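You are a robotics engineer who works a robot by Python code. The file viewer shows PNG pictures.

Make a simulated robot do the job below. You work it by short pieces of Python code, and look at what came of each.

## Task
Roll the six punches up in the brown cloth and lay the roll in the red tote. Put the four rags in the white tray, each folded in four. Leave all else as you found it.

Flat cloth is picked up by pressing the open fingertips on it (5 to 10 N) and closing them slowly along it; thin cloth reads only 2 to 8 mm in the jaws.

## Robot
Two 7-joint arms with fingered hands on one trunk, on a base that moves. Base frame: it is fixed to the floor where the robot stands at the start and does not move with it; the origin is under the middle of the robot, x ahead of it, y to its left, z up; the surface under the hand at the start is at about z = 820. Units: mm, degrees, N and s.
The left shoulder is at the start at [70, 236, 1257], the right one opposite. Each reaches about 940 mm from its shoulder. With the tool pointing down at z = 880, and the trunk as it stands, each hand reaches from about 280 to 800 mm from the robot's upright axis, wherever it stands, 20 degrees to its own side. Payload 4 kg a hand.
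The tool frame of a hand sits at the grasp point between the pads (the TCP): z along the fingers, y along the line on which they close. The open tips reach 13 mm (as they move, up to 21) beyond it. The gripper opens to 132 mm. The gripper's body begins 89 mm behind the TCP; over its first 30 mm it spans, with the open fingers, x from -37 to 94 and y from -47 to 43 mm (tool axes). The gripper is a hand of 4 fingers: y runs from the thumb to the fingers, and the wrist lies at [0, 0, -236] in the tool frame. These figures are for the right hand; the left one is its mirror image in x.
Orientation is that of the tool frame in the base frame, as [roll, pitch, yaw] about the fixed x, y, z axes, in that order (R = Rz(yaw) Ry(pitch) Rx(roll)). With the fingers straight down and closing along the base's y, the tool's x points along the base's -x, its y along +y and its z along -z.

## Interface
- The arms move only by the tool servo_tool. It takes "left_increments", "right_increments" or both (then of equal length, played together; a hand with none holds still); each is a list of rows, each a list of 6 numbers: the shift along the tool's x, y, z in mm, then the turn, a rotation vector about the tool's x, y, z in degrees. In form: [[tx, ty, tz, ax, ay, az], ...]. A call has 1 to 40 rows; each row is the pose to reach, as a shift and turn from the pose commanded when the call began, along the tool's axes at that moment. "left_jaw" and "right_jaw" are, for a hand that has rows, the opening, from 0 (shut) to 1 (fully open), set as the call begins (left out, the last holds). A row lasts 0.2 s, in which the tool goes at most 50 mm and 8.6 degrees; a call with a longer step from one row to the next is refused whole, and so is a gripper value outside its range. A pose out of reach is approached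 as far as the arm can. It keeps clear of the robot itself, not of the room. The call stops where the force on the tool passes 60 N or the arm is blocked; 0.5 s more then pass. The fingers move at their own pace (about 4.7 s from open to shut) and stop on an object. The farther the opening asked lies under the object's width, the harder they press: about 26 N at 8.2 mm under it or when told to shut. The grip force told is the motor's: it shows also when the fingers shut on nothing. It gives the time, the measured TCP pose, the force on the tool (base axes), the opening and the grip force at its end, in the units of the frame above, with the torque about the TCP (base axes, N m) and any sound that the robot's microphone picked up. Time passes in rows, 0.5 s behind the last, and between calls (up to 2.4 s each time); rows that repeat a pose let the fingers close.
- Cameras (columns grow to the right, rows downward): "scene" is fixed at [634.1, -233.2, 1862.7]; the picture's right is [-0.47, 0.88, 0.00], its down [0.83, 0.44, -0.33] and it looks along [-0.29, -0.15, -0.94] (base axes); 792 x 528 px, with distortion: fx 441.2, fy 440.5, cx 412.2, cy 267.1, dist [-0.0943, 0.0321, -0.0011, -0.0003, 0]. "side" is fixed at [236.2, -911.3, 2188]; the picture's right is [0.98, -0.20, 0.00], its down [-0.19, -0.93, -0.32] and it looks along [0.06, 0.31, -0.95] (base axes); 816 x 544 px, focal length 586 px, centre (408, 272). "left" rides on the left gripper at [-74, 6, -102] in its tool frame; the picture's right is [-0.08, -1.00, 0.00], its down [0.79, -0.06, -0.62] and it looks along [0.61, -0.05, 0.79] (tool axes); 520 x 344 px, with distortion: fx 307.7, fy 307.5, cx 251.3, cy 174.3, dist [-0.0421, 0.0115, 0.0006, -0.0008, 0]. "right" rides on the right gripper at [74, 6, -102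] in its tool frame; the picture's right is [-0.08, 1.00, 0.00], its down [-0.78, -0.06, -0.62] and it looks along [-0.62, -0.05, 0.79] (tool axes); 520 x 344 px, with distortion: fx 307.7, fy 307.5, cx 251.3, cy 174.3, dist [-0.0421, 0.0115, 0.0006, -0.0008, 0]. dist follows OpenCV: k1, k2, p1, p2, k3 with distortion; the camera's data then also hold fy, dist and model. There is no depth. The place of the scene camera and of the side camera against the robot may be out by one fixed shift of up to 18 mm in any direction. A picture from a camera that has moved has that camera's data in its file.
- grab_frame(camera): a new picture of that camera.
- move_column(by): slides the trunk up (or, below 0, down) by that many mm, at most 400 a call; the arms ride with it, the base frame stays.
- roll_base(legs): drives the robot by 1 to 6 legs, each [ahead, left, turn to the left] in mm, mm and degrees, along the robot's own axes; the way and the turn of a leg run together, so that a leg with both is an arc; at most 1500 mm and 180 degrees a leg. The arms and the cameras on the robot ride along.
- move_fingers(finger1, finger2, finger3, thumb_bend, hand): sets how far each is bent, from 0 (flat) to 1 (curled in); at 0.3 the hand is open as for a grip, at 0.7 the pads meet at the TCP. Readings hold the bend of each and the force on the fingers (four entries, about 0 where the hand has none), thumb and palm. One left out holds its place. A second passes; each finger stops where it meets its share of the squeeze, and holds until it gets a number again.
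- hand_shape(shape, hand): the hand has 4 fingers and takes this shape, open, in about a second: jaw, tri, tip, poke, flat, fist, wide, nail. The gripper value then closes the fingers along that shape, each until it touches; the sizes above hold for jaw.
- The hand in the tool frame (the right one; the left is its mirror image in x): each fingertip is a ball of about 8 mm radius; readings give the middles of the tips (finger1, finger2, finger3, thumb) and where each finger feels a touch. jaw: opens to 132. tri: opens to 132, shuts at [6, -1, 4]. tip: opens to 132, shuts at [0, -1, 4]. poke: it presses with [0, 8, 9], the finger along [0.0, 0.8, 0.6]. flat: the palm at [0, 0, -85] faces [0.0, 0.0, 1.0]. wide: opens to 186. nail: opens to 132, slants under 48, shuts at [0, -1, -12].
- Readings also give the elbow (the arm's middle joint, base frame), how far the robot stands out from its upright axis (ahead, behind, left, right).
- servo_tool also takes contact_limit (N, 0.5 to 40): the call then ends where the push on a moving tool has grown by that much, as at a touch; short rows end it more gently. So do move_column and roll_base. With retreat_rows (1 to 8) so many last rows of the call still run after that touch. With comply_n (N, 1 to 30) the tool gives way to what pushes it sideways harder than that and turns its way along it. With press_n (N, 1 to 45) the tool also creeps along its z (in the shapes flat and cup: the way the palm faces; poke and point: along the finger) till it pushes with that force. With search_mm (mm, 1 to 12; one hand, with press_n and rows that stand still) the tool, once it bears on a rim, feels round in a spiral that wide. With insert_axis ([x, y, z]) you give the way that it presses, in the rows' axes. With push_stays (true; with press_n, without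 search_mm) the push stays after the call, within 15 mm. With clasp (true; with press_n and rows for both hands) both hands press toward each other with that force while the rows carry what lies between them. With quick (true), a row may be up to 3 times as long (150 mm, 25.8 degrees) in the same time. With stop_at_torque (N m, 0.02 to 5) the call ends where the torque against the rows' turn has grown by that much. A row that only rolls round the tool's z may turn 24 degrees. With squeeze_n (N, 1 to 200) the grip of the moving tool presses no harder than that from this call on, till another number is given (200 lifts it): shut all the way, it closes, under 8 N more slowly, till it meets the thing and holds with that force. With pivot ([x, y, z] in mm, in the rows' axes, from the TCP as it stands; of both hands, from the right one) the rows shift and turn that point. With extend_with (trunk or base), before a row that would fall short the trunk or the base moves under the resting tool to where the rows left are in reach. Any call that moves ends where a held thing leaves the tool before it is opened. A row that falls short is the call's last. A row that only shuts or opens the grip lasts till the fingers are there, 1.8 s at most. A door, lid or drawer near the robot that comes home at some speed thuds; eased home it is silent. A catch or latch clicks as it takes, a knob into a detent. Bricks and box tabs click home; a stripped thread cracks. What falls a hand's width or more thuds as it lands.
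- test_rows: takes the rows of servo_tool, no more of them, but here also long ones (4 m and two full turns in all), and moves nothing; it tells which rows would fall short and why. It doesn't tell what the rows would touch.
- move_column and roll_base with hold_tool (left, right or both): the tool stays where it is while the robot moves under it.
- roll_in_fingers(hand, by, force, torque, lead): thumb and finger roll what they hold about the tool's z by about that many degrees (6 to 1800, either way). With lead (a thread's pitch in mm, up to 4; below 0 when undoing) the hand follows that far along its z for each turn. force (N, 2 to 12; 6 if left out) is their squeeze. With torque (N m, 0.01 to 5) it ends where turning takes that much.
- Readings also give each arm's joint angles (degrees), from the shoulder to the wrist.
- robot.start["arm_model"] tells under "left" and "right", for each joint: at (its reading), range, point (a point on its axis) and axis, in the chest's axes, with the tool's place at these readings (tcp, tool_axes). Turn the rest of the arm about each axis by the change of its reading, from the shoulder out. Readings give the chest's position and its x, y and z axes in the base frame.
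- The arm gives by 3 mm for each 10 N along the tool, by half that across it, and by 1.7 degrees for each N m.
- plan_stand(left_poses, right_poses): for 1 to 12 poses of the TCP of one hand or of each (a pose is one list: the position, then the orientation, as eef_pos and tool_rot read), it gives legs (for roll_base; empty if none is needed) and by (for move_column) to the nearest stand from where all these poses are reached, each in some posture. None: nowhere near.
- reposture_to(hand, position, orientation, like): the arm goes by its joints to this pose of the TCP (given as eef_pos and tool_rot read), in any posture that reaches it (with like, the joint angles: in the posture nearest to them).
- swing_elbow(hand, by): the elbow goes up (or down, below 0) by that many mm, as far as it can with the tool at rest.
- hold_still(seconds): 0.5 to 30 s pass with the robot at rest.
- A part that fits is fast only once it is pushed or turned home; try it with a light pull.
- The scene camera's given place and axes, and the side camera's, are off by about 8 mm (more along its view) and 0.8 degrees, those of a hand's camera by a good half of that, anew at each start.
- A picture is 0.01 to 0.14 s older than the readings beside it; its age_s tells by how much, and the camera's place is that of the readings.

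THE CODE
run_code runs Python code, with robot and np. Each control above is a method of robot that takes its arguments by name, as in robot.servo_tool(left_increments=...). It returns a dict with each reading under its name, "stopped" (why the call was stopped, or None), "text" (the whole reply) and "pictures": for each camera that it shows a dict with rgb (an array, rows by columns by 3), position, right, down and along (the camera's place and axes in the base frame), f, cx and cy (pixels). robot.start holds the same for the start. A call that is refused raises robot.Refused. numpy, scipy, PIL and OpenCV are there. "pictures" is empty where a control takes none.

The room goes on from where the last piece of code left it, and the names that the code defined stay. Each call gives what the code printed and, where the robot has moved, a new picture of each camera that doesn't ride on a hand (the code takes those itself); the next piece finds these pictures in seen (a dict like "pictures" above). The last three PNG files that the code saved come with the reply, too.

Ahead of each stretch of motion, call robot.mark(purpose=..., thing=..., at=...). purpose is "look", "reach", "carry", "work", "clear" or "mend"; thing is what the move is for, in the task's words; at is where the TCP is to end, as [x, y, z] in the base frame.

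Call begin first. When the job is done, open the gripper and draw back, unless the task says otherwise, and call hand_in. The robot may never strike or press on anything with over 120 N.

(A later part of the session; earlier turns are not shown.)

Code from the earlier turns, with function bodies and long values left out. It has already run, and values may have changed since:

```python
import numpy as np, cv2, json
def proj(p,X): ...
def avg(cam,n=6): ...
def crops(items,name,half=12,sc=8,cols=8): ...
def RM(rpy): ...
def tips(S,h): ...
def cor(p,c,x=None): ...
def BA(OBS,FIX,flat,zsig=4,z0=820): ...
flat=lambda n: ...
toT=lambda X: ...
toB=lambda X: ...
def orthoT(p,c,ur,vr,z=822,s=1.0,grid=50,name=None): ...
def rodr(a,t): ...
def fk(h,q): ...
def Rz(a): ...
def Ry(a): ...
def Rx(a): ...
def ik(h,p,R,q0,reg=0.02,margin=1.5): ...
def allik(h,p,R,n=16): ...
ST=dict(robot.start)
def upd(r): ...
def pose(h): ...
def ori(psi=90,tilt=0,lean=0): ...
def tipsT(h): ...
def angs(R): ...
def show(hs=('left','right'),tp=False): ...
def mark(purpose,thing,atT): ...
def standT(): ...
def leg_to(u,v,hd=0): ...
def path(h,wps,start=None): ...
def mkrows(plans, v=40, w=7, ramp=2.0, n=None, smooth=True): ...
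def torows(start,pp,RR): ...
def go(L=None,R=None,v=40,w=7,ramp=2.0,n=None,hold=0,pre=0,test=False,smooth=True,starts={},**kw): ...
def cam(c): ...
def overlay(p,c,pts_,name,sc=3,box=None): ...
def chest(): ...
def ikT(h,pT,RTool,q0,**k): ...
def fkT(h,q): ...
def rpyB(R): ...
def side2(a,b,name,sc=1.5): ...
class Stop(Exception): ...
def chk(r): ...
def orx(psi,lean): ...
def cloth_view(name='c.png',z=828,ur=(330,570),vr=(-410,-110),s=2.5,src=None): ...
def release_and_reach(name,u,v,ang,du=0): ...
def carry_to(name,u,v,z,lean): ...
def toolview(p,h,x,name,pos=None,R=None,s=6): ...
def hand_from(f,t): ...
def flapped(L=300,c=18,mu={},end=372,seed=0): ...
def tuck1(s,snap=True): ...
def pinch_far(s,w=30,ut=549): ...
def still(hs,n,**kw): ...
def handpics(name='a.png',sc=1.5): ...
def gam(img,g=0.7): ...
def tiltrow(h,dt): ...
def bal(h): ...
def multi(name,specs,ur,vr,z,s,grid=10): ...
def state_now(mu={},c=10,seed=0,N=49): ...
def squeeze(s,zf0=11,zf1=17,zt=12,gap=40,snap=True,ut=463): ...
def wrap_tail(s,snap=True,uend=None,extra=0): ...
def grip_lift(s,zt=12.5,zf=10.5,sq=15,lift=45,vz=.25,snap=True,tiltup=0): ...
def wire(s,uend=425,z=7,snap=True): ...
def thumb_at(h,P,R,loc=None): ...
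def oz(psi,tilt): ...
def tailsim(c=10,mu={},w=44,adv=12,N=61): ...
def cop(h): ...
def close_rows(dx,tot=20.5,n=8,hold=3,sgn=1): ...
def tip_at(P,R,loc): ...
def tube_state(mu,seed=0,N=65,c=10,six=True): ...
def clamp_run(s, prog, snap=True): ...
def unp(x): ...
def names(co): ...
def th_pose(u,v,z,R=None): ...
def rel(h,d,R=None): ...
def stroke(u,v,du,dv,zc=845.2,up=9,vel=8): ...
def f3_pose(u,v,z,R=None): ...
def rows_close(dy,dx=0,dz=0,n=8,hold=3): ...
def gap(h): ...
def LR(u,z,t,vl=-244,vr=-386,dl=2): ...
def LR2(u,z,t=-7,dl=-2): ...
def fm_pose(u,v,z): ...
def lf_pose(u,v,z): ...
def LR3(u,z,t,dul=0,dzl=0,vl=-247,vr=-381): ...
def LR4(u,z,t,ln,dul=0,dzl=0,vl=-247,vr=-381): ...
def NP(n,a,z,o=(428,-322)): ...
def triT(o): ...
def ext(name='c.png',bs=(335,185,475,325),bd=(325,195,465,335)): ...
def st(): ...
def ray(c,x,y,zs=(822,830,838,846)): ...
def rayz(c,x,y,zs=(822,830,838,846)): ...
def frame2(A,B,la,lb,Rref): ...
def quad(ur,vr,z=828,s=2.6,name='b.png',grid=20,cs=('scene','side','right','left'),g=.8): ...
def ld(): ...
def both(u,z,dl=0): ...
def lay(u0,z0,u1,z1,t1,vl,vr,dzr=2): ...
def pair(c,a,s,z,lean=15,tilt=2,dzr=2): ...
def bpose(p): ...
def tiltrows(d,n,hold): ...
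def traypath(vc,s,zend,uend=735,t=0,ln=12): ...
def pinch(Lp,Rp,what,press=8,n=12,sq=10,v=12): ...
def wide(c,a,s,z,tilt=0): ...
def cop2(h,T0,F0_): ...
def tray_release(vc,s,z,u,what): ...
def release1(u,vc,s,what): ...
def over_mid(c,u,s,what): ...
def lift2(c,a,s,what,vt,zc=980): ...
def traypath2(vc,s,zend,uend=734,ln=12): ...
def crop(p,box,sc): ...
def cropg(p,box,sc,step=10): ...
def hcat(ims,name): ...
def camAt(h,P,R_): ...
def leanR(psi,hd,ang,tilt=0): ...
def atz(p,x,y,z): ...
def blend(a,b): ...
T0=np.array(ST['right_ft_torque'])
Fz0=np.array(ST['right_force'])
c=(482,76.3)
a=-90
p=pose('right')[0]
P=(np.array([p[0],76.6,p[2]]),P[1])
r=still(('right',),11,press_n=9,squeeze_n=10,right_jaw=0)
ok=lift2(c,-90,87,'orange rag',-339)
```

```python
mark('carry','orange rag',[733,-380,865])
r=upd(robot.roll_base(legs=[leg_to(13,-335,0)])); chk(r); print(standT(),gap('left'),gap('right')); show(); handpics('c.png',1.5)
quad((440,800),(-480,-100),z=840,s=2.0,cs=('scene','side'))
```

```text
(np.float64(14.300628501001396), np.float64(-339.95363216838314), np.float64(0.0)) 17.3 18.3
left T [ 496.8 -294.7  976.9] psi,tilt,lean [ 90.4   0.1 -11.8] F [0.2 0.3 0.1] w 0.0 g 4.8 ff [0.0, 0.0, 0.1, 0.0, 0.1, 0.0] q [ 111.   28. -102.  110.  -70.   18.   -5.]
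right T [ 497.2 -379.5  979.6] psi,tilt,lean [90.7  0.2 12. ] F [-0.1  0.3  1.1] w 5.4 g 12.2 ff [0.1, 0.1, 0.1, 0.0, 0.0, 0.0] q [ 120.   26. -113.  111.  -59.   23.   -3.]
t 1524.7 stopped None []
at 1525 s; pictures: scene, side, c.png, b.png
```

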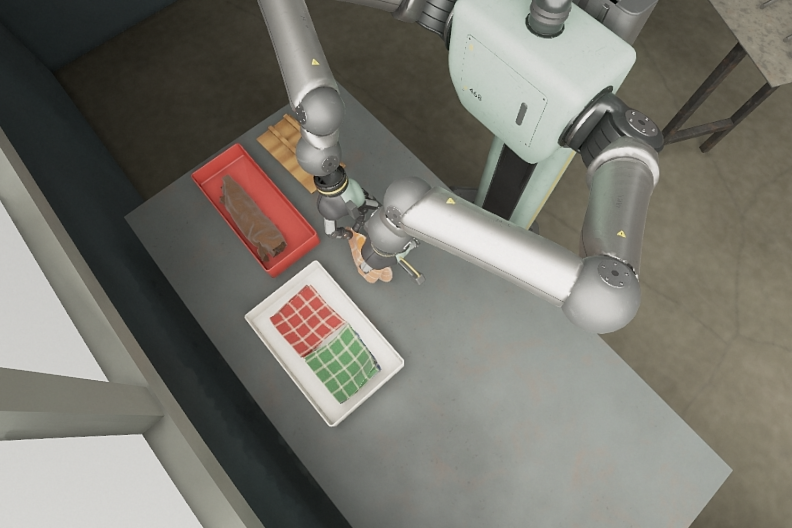

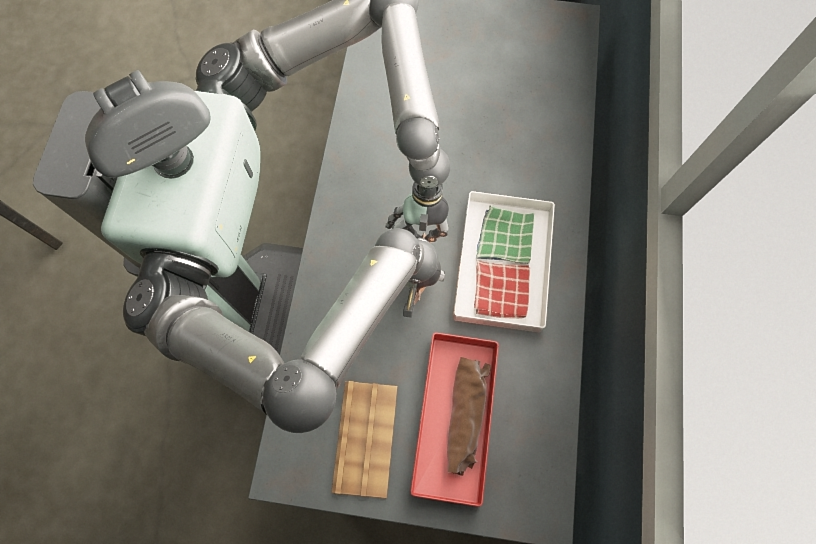

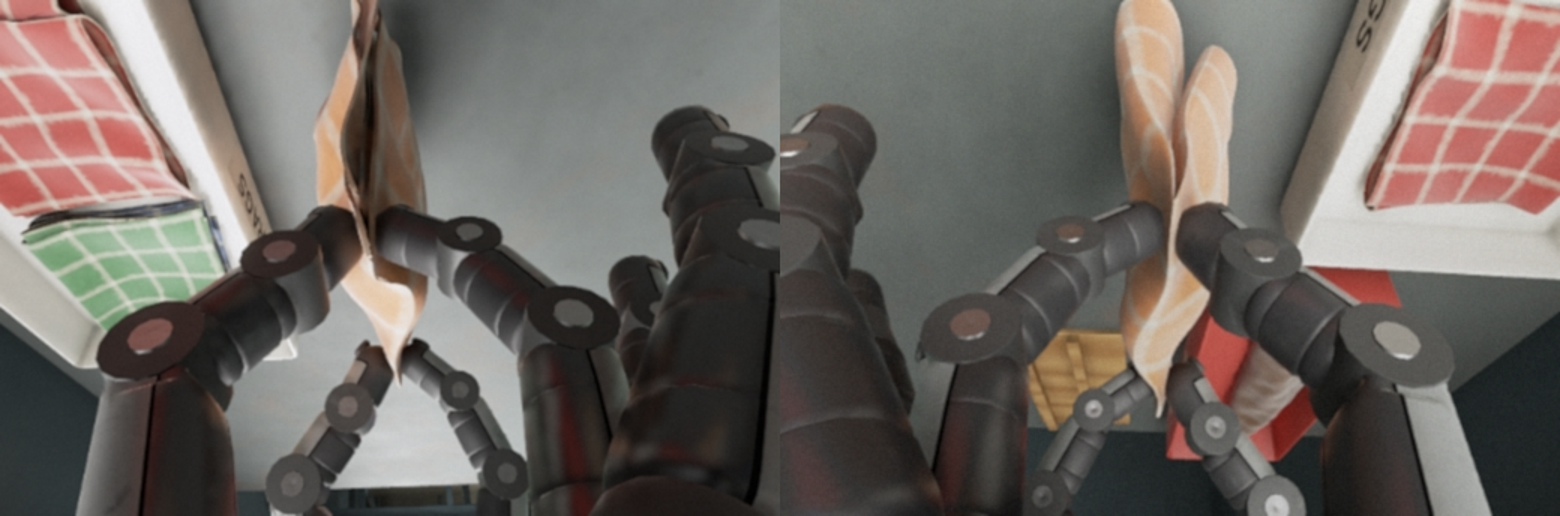

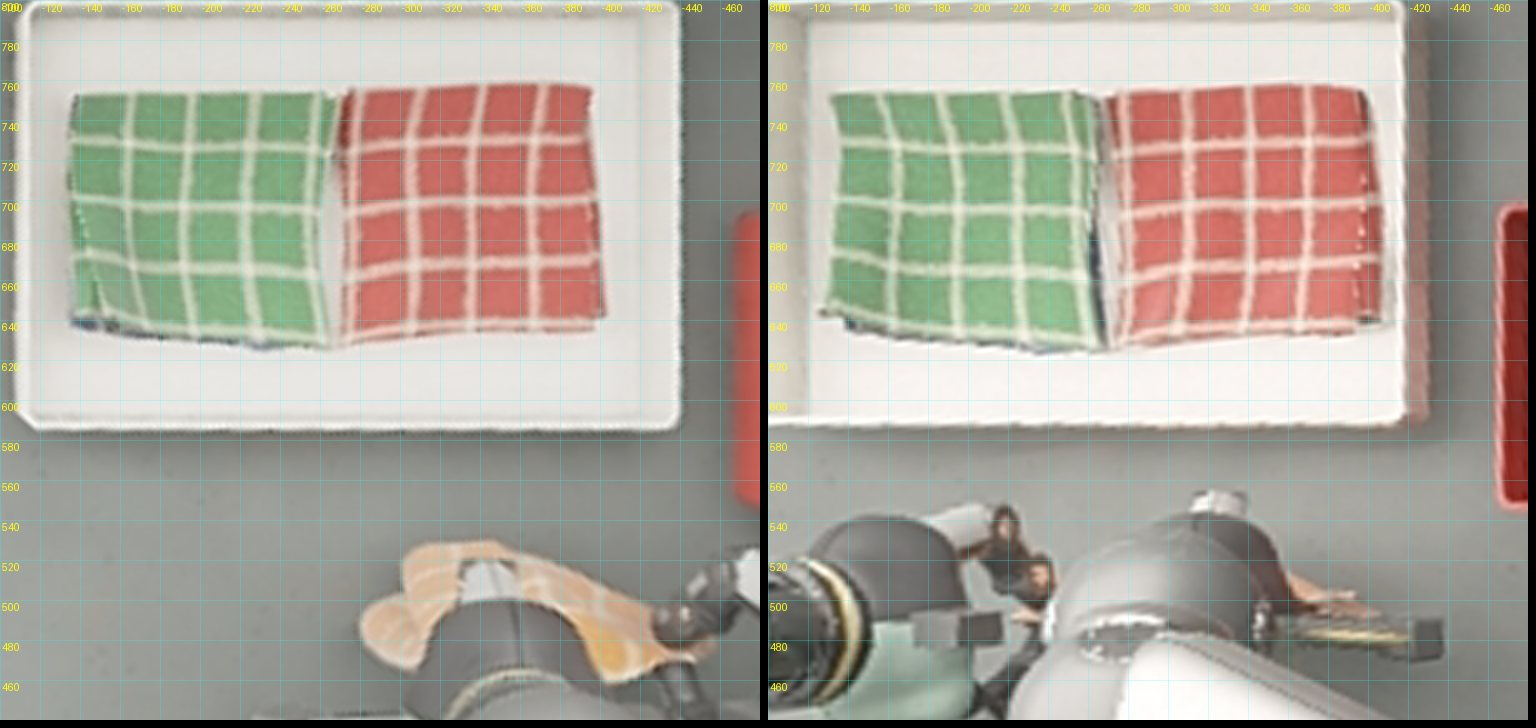

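```python
vc=-334; zend=865
Lw,Rw=traypath2(vc,85,zend,uend=733)
r=go(L=Lw,R=Rw,v=18,hold=1,test=True)
if 'every row' in r['text']:
    mark('carry','orange rag',[733,vc-42,zend])
    r=go(L=Lw,R=Rw,v=18,hold=1,left_jaw=0,right_jaw=0,squeeze_n=10); chk(r); show(); handpics('c.png',1.5)
    quad((590,800),(-440,-110),z=845,s=2.2,cs=('scene','side'))
```

```text
19 rows: every row is in reach
left fingertips at the last pose, as now bent (base frame): [[523.0, -475.0, 858.0], [583.0, -522.0, 859.0], [499.0, -513.0, 872.0], [600.0, -527.0, 861.0]]
right fingertips at the last pose, as now bent (base frame): [[482.0, -597.0, 858.0], [558.0, -601.0, 863.0], [498.0, -555.0, 868.0], [575.0, -607.0, 864.0]]
left T [ 733.1 -292.4  866.2] psi,tilt,lean [ 90.1  -0.1 -12. ] F [ 0.2 -0.3  0.3] w 0.0 g 4.9 ff [0.0, 0.0, 0.0, 0.0, 0.0, 0.0] q [  95.   -7. -134.   28.  -59.   49.  -42.]
right T [ 733.5 -378.1  866.1] psi,tilt,lean [89.9 -0.2 12. ] F [0.2 0.7 1. ] w 5.4 g 9.6 ff [0.1, 0.0, 0.0, 0.0, 0.0, 0.1] q [  97.   -6. -138.   34.  -50.   51.  -32.]
t 1530.4 stopped None []
at 1530 s; pictures: scene, side, c.png, b.png
```

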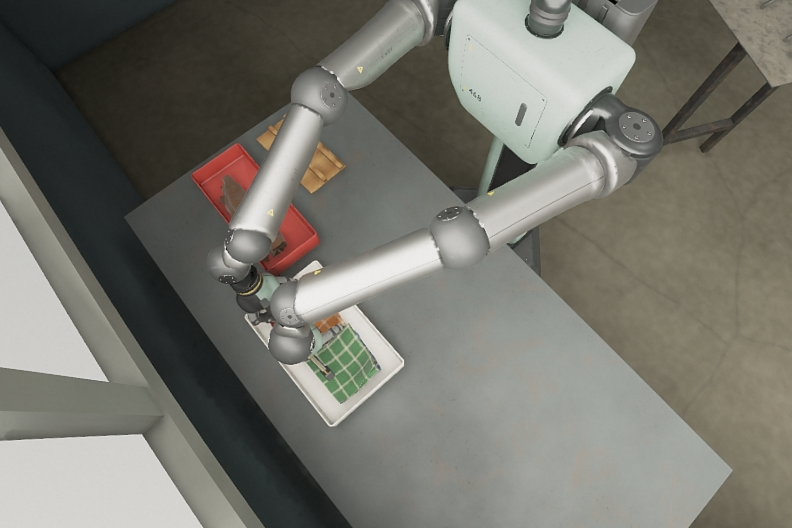

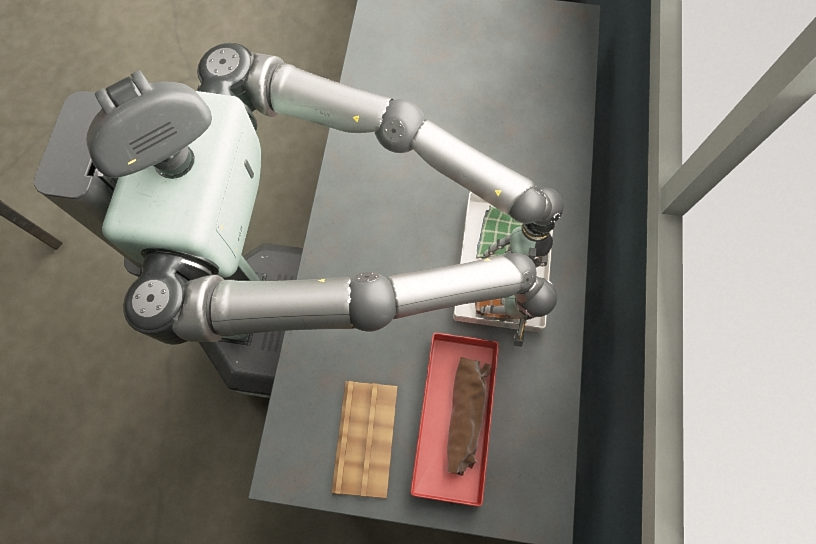

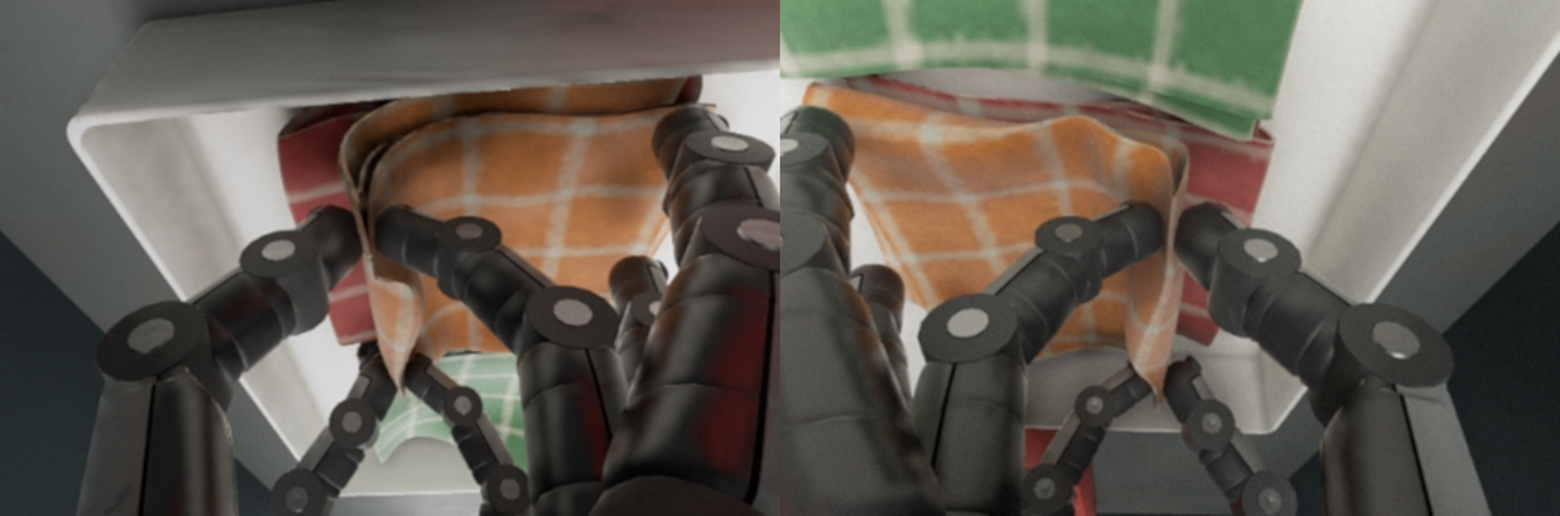

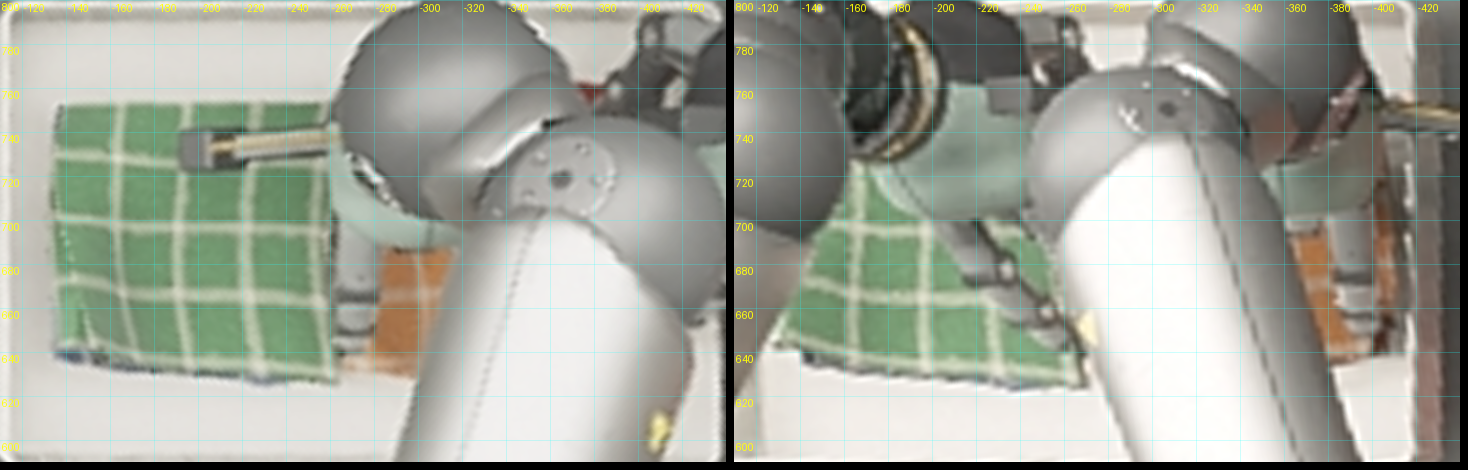

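```python
tray_release(vc,84,zend,734,'orange rag')
handpics('c.png',1.5)
quad((590,800),(-440,-110),z=845,s=2.3)
```

```text
left T [ 589.7 -233.7  974.4] psi,tilt,lean [90.4 -0.2 -3.3] F [ 0.  -0.1  0.4] w 15.0 g 0.0 ff [0.0, 0.0, 0.0, 0.0, 0.0, 0.0] q [ 116.   21. -116.   89.  -72.   26.  -22.]
right T [ 589.6 -433.2  976.6] psi,tilt,lean [89.9 -0.2  2.9] F [0.1 0.8 1.5] w 13.9 g 0.0 ff [0.0, 0.0, 0.0, 0.0, 0.0, 0.1] q [ 121.   17. -122.   90.  -65.   30.  -18.]
t 1535.3 stopped None []
at 1535 s; pictures: scene, side, c.png, b.png
```

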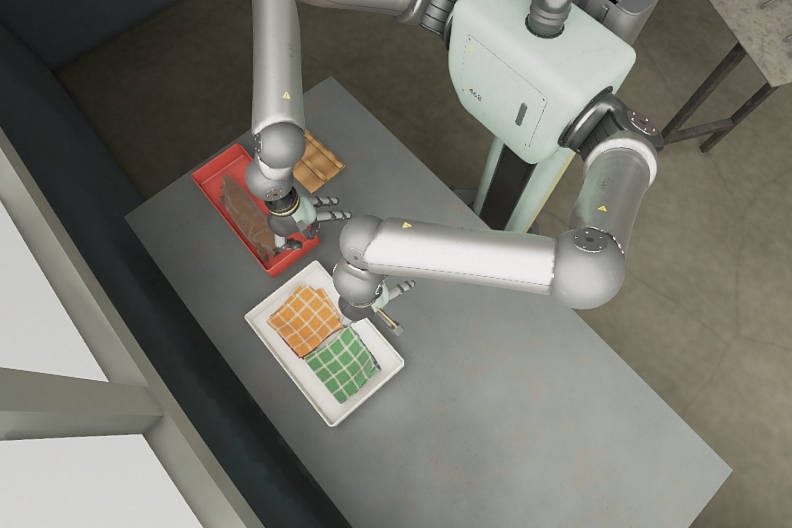

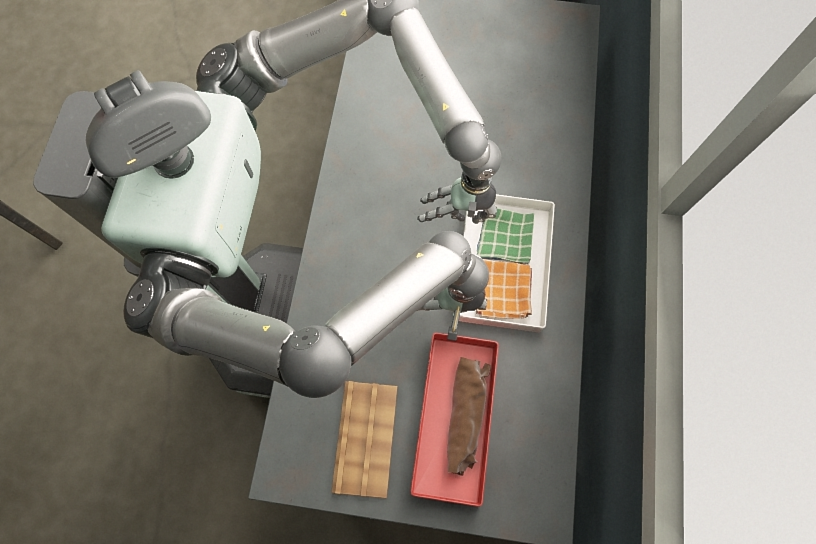

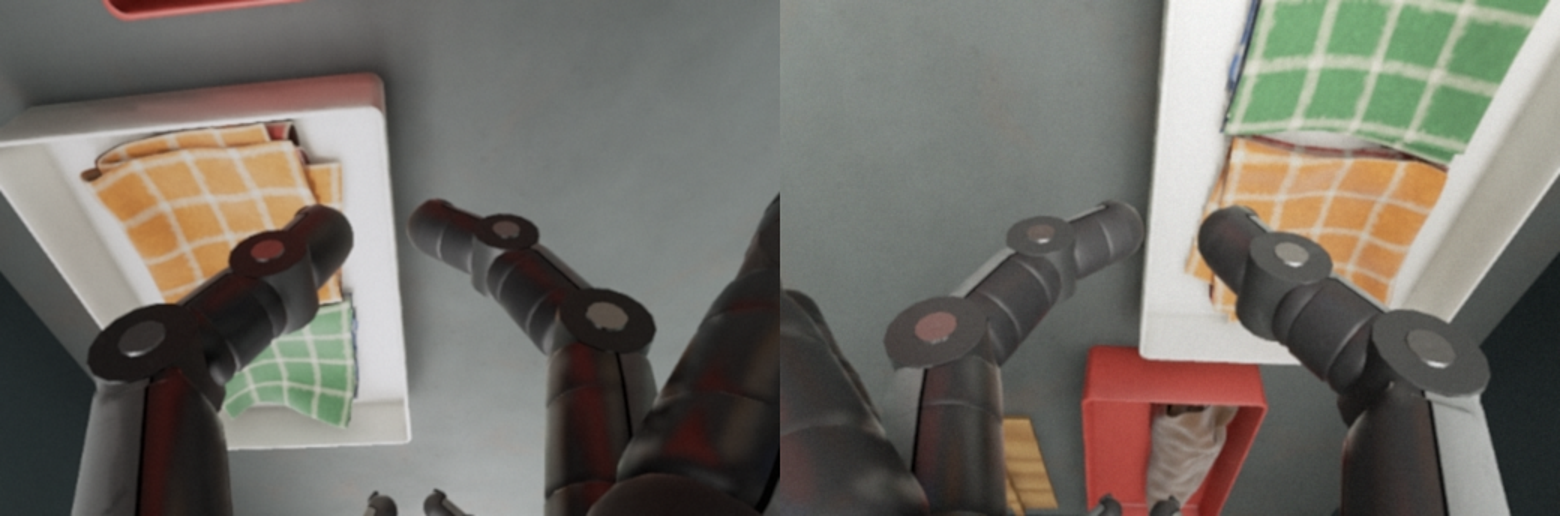

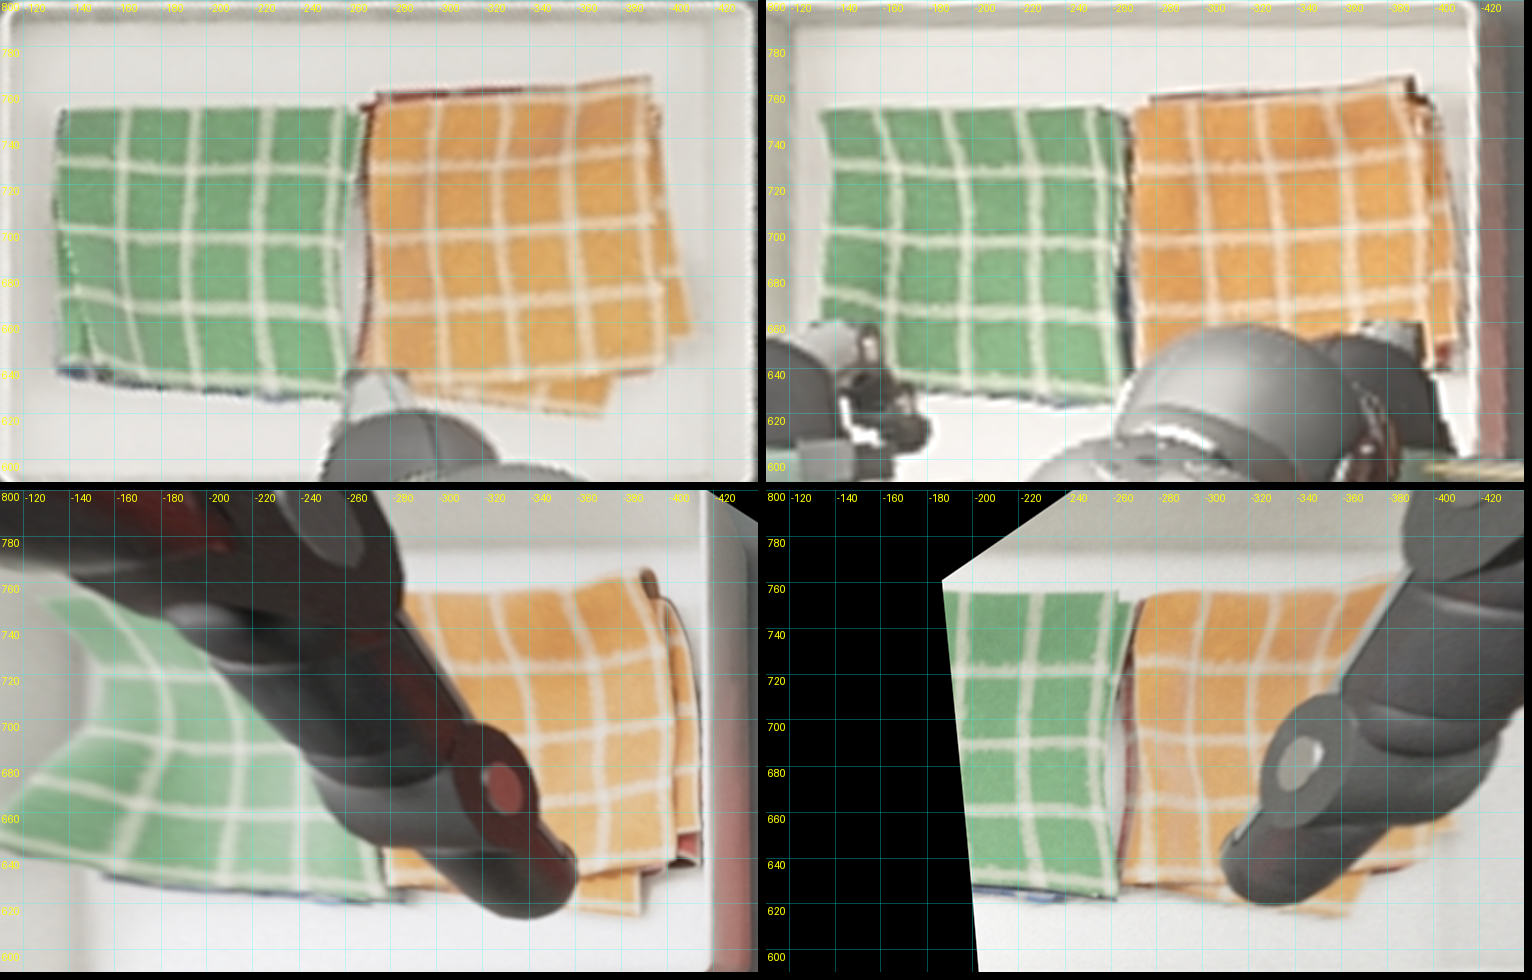

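```python
ps=avg('scene',6); pd=avg('side',6); pr=avg('right',4); pl=avg('left',4)
hcat([cropg(ps,(255,272,355,372),8,10),cropg(pr,(40,60,250,220),4.5,20)],'a.png')
quad((600,790),(-430,-255),z=845,s=4,cs=('scene','right'))
```

```text
at 1535 s; pictures: a.png, b.png
```

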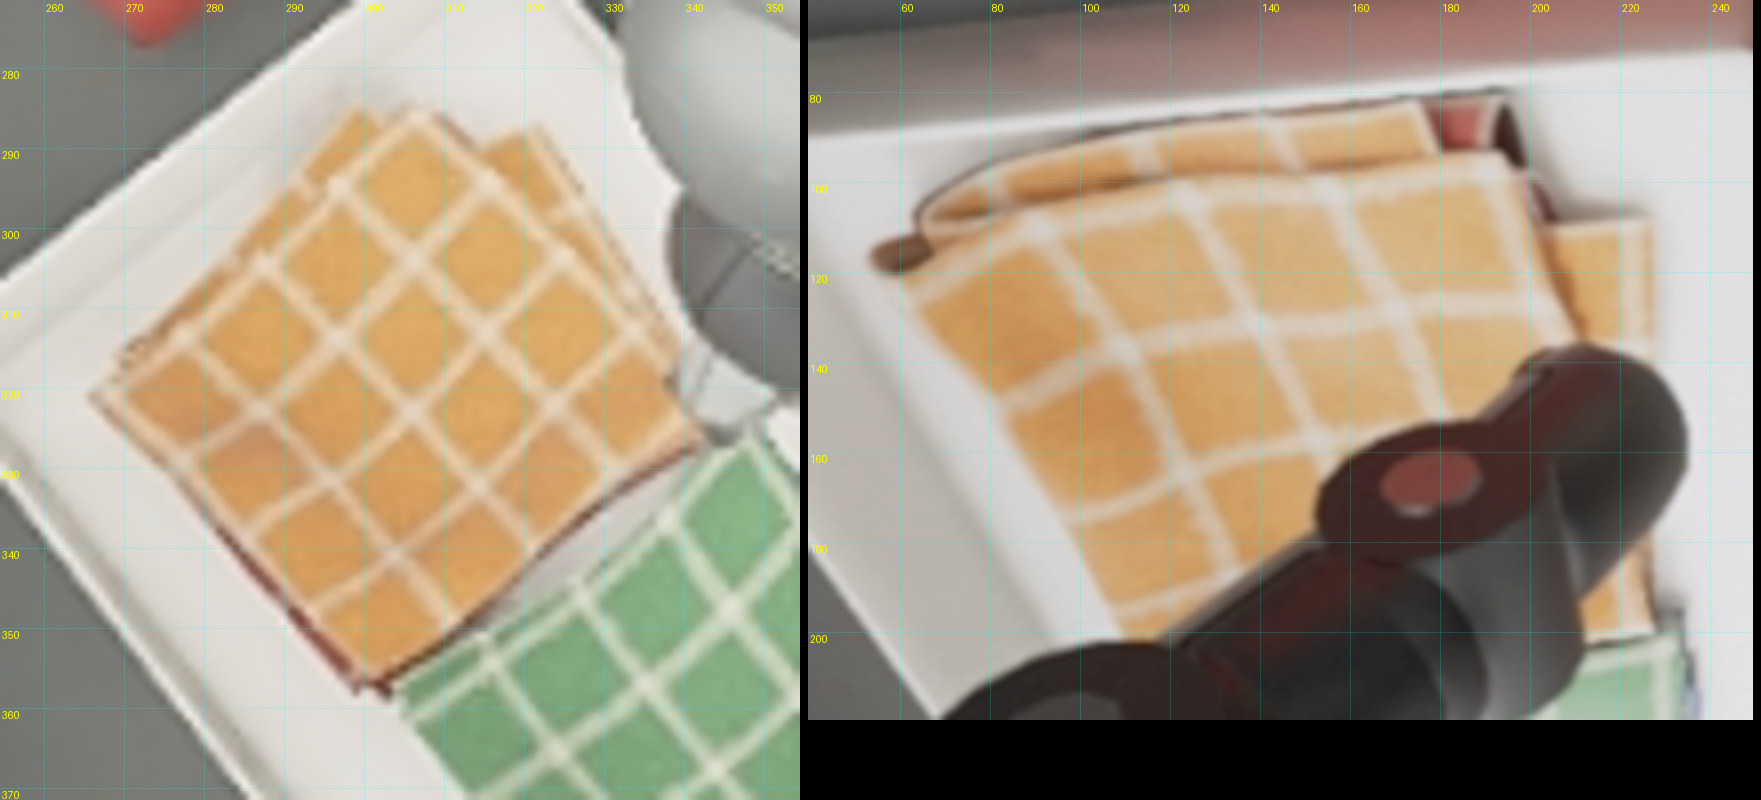

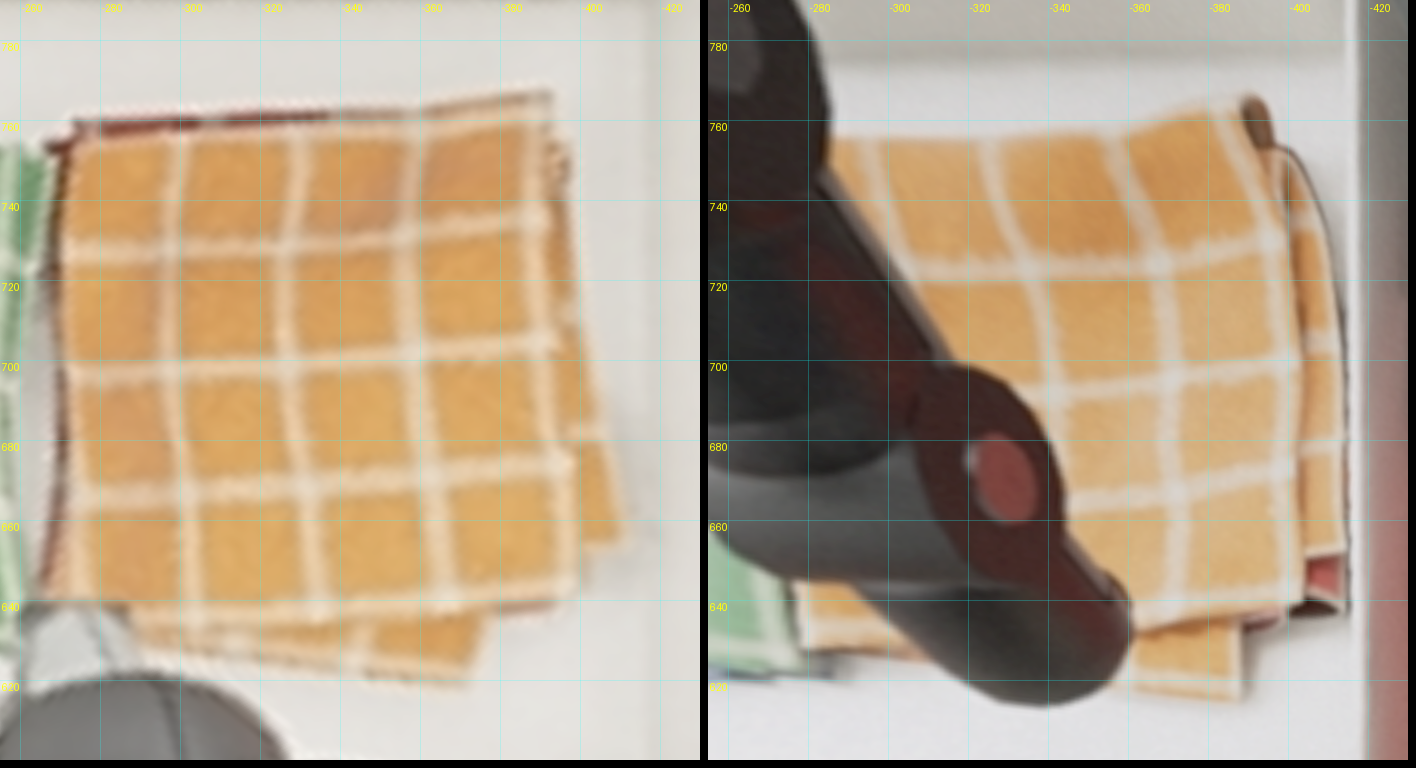

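```python
S=cor(ps,'scene'); Rr=cor(pr,'right'); Ll=cor(pl,'left')
for n,s_,r_ in (('A',(307.3,284.7),(194,93.5)),('B',(299.8,285),(176,82)),('C',(321.3,286.6),(226,108)),('far-right outer',(265.3,321),(54,117))):
    print(n,triT([(S,)+s_,(Rr,)+r_]))
hcat([cropg(pl,(255,80,460,230),5,20)],'a.png')
print(ST['right_fingertips'],ST['right_bend'])
```

```text
A (array([ 640.6, -400.6,  839.3]), array([0.1, 0.1]))
B (array([ 654. , -411.7,  838.9]), array([0.5, 0.5]))
C (array([ 617.7, -378.9,  827.9]), array([0.2, 0.2]))
far-right outer (array([ 766.4, -392.4,  844.7]), array([1., 1.]))
[[23.7, 103.0, -12.9], [0.0, 15.8, 6.1], [-23.4, 103.5, -12.0], [-0.3, -17.0, 3.5]] [0.0, 0.65, 0.01, 0.66]
at 1535 s; pictures: a.png
```

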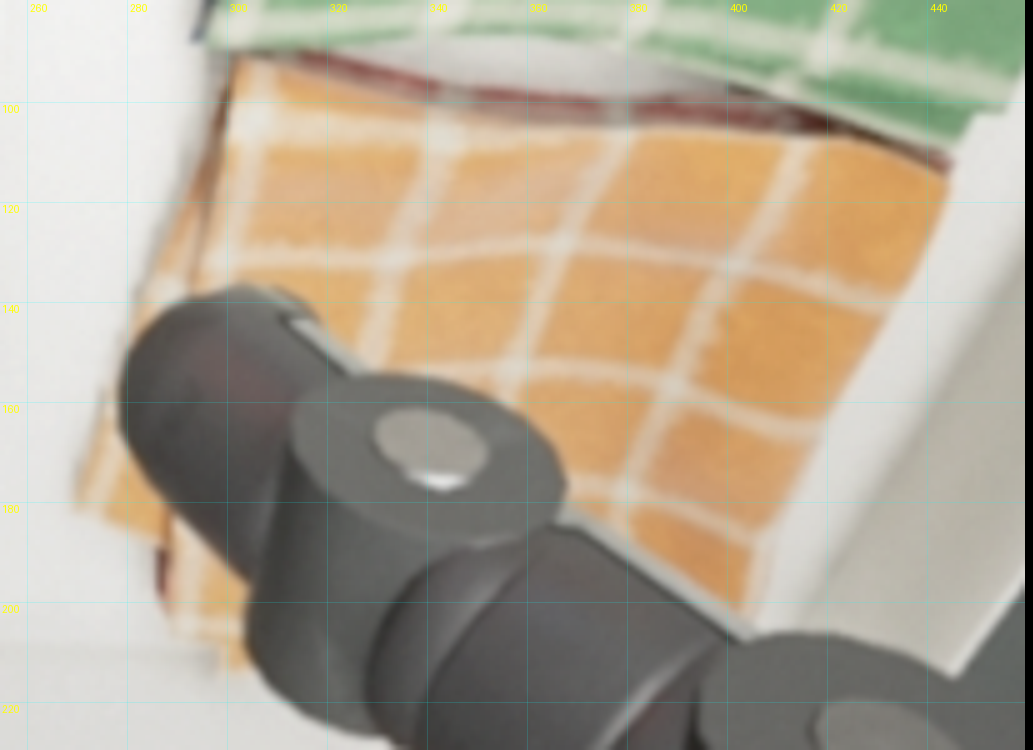

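```python
Rth=oz(90,10); TLc=[0,-76,4]
P1=tip_at((640,-395,930),oz(90,6),TLc); P2=tip_at((624,-371,880),Rth,TLc); P3=tip_at((623.5,-371,846),Rth,TLc)
print(P1,P2,P3)
Rw=[(P1,oz(90,6)),(P2,Rth),(P3,Rth)]
r=go(R=Rw,n=20,test=True)
if 'every row' in r['text']:
    mark('reach','orange rag',P3)
    r=go(R=Rw,n=20,right_jaw=1.0,squeeze_n=200); chk(r); show(('right',),True)
    pr=avg('right',3); pl=avg('left',3)
    hcat([cropg(pr,(0,60,220,260),4,20),cropg(pl,(230,80,430,260),4,20)],'a.png')
```

```text
[ 564.83444981 -395.          941.92225079] [ 549.84920348 -371.          897.13649251] [ 549.34920348 -371.          863.13649251]
20 rows: every row is in reach
right fingertips at the last pose, as now bent (base frame): [[290.0, -523.0, 894.0], [375.0, -530.0, 860.0], [305.0, -480.0, 893.0], [406.0, -541.0, 857.0]]
right T [ 549.1 -370.1  863.1] psi,tilt,lean [90.1  9.7 -0.1] F [-0.1  0.8  1.4] w 131.9 g 0.1 ff [0.0, 0.0, 0.0, 0.1, 0.0, 0.1] q [ 107.    5. -123.   80.  -64.   31.  -15.]
   tips [[23.7, 103.0, -12.9], [-0.2, 74.2, 5.0], [-23.4, 103.5, -12.0], [0.1, -75.9, 3.6]] bend [0.0, 0.3, 0.01, 0.27] T [[449.8, -393.9, 893.2], [475.1, -370.0, 870.7], [449.1, -346.8, 892.3], [623.3, -370.1, 846.8]]
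t 1539.6 stopped None []
at 1540 s; pictures: scene, side, a.png
```

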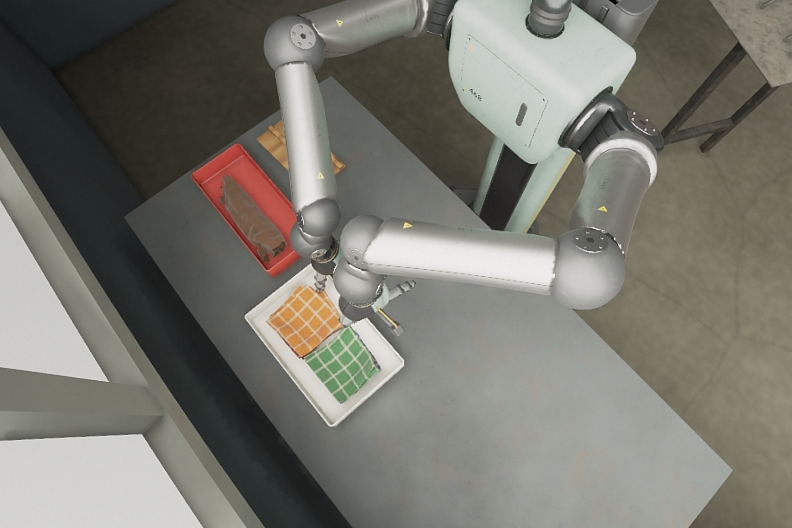

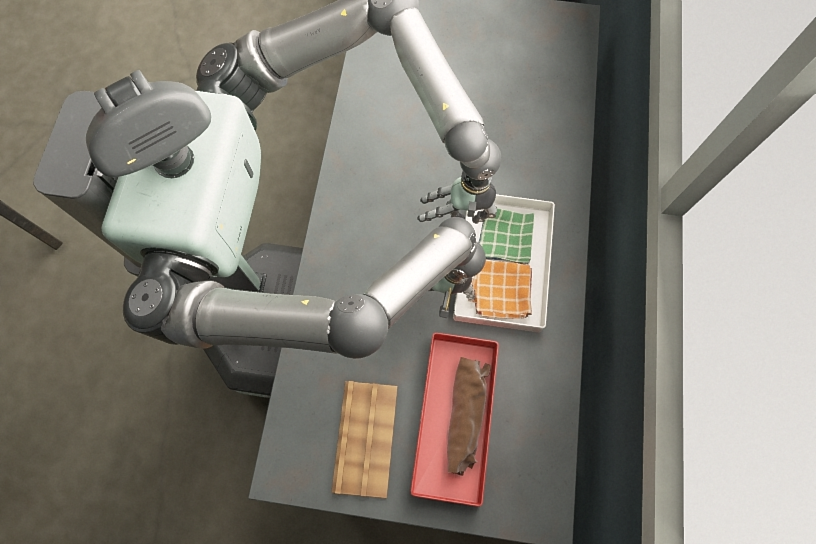

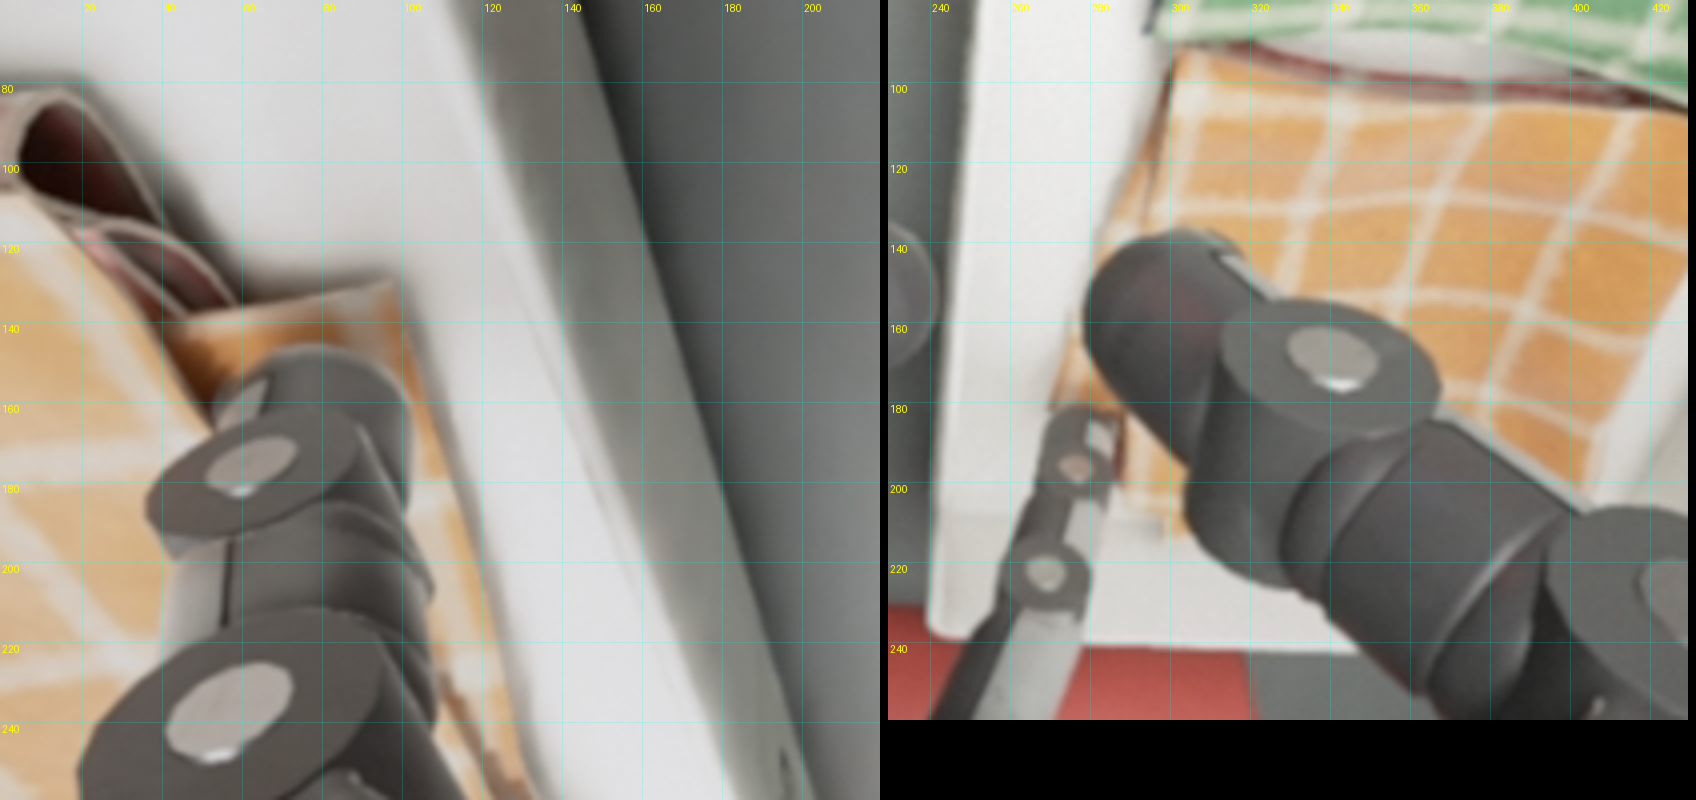

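```python
Rr=cor(pr,'right')
print('thumb px',proj(Rr,toB(tipsT('right')[3])))
print('C',triT([(S,321.3,286.6),(Rr,98,129.5)]), [atz(Rr,98,129.5,z) for z in (825,828,831)])
for n,x,y,zs in (('red bottom edge',58,134,(824,826)),('red bottom edge 2',41,115,(824,826)),('red loop top',15,82,(828,832)),('orange edge',50,138,(832,836)),('L1 edge',50,163,(838,842)),('near edge',123,215,(826,830))):
    print(n,[atz(Rr,x,y,z) for z in zs])
```

```text
thumb px [ 80.22521753 167.9995496 ]
C (array([ 617.3, -378.4,  828.4]), array([0.6, 0.6])) [array([ 618., -377.,  825.]), array([ 617., -378.,  828.]), array([ 616., -379.,  831.])]
red bottom edge [array([ 637., -377.,  824.]), array([ 636., -378.,  826.])]
red bottom edge 2 [array([ 640., -388.,  824.]), array([ 639., -388.,  826.])]
red loop top [array([ 641., -405.,  828.]), array([ 639., -406.,  832.])]
orange edge [array([ 637., -379.,  832.]), array([ 635., -381.,  836.])]
L1 edge [array([ 640., -370.,  838.]), array([ 637., -372.,  842.])]
near edge [array([ 624., -320.,  826.]), array([ 622., -324.,  830.])]
at 1540 s; pictures: none, as the robot has not moved
```

```python
TLc=np.array(ST['right_fingertips'][3])
Pa=tip_at((622.5,-370,835),Rth,TLc); Pb=tip_at((630.5,-390.5,835),Rth,TLc)
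mark('work','orange rag',Pb)
r=go(R=[(Pa,Rth)],n=3); chk(r); print(tipsT('right')[3].round(1),toT(ST['right_force']).round(1))
p0=pose('right')[0]
r=go(R=[(p0+(Pb-Pa),Rth)],n=7,pre=4,press_n=3); chk(r); print(tipsT('right')[3].round(1)); show(('right',))
pr=avg('right',3); pl=avg('left',3); ps=avg('scene',4)
hcat([cropg(pr,(0,40,180,260),3.6,20),cropg(pl,(230,80,430,260),4,20)],'a.png')
quad((600,790),(-430,-255),z=840,s=4,cs=('scene','side'))
```

```text
[ 622.6 -370.1  835.3] [-0.1  1.   1.6]
[ 629.2 -390.8  831.5]
right T [ 555.1 -390.9  848.4] psi,tilt,lean [90.1 10.1  0.2] F [-0.3  0.8  2.1] w 131.9 g 0.0 ff [0.0, 0.1, 0.1, 0.0, 0.7, 0.0] q [ 106.    7. -125.   80.  -63.   30.  -18.]
t 1543.2 stopped None []
at 1543 s; pictures: scene, side, a.png, b.png
```

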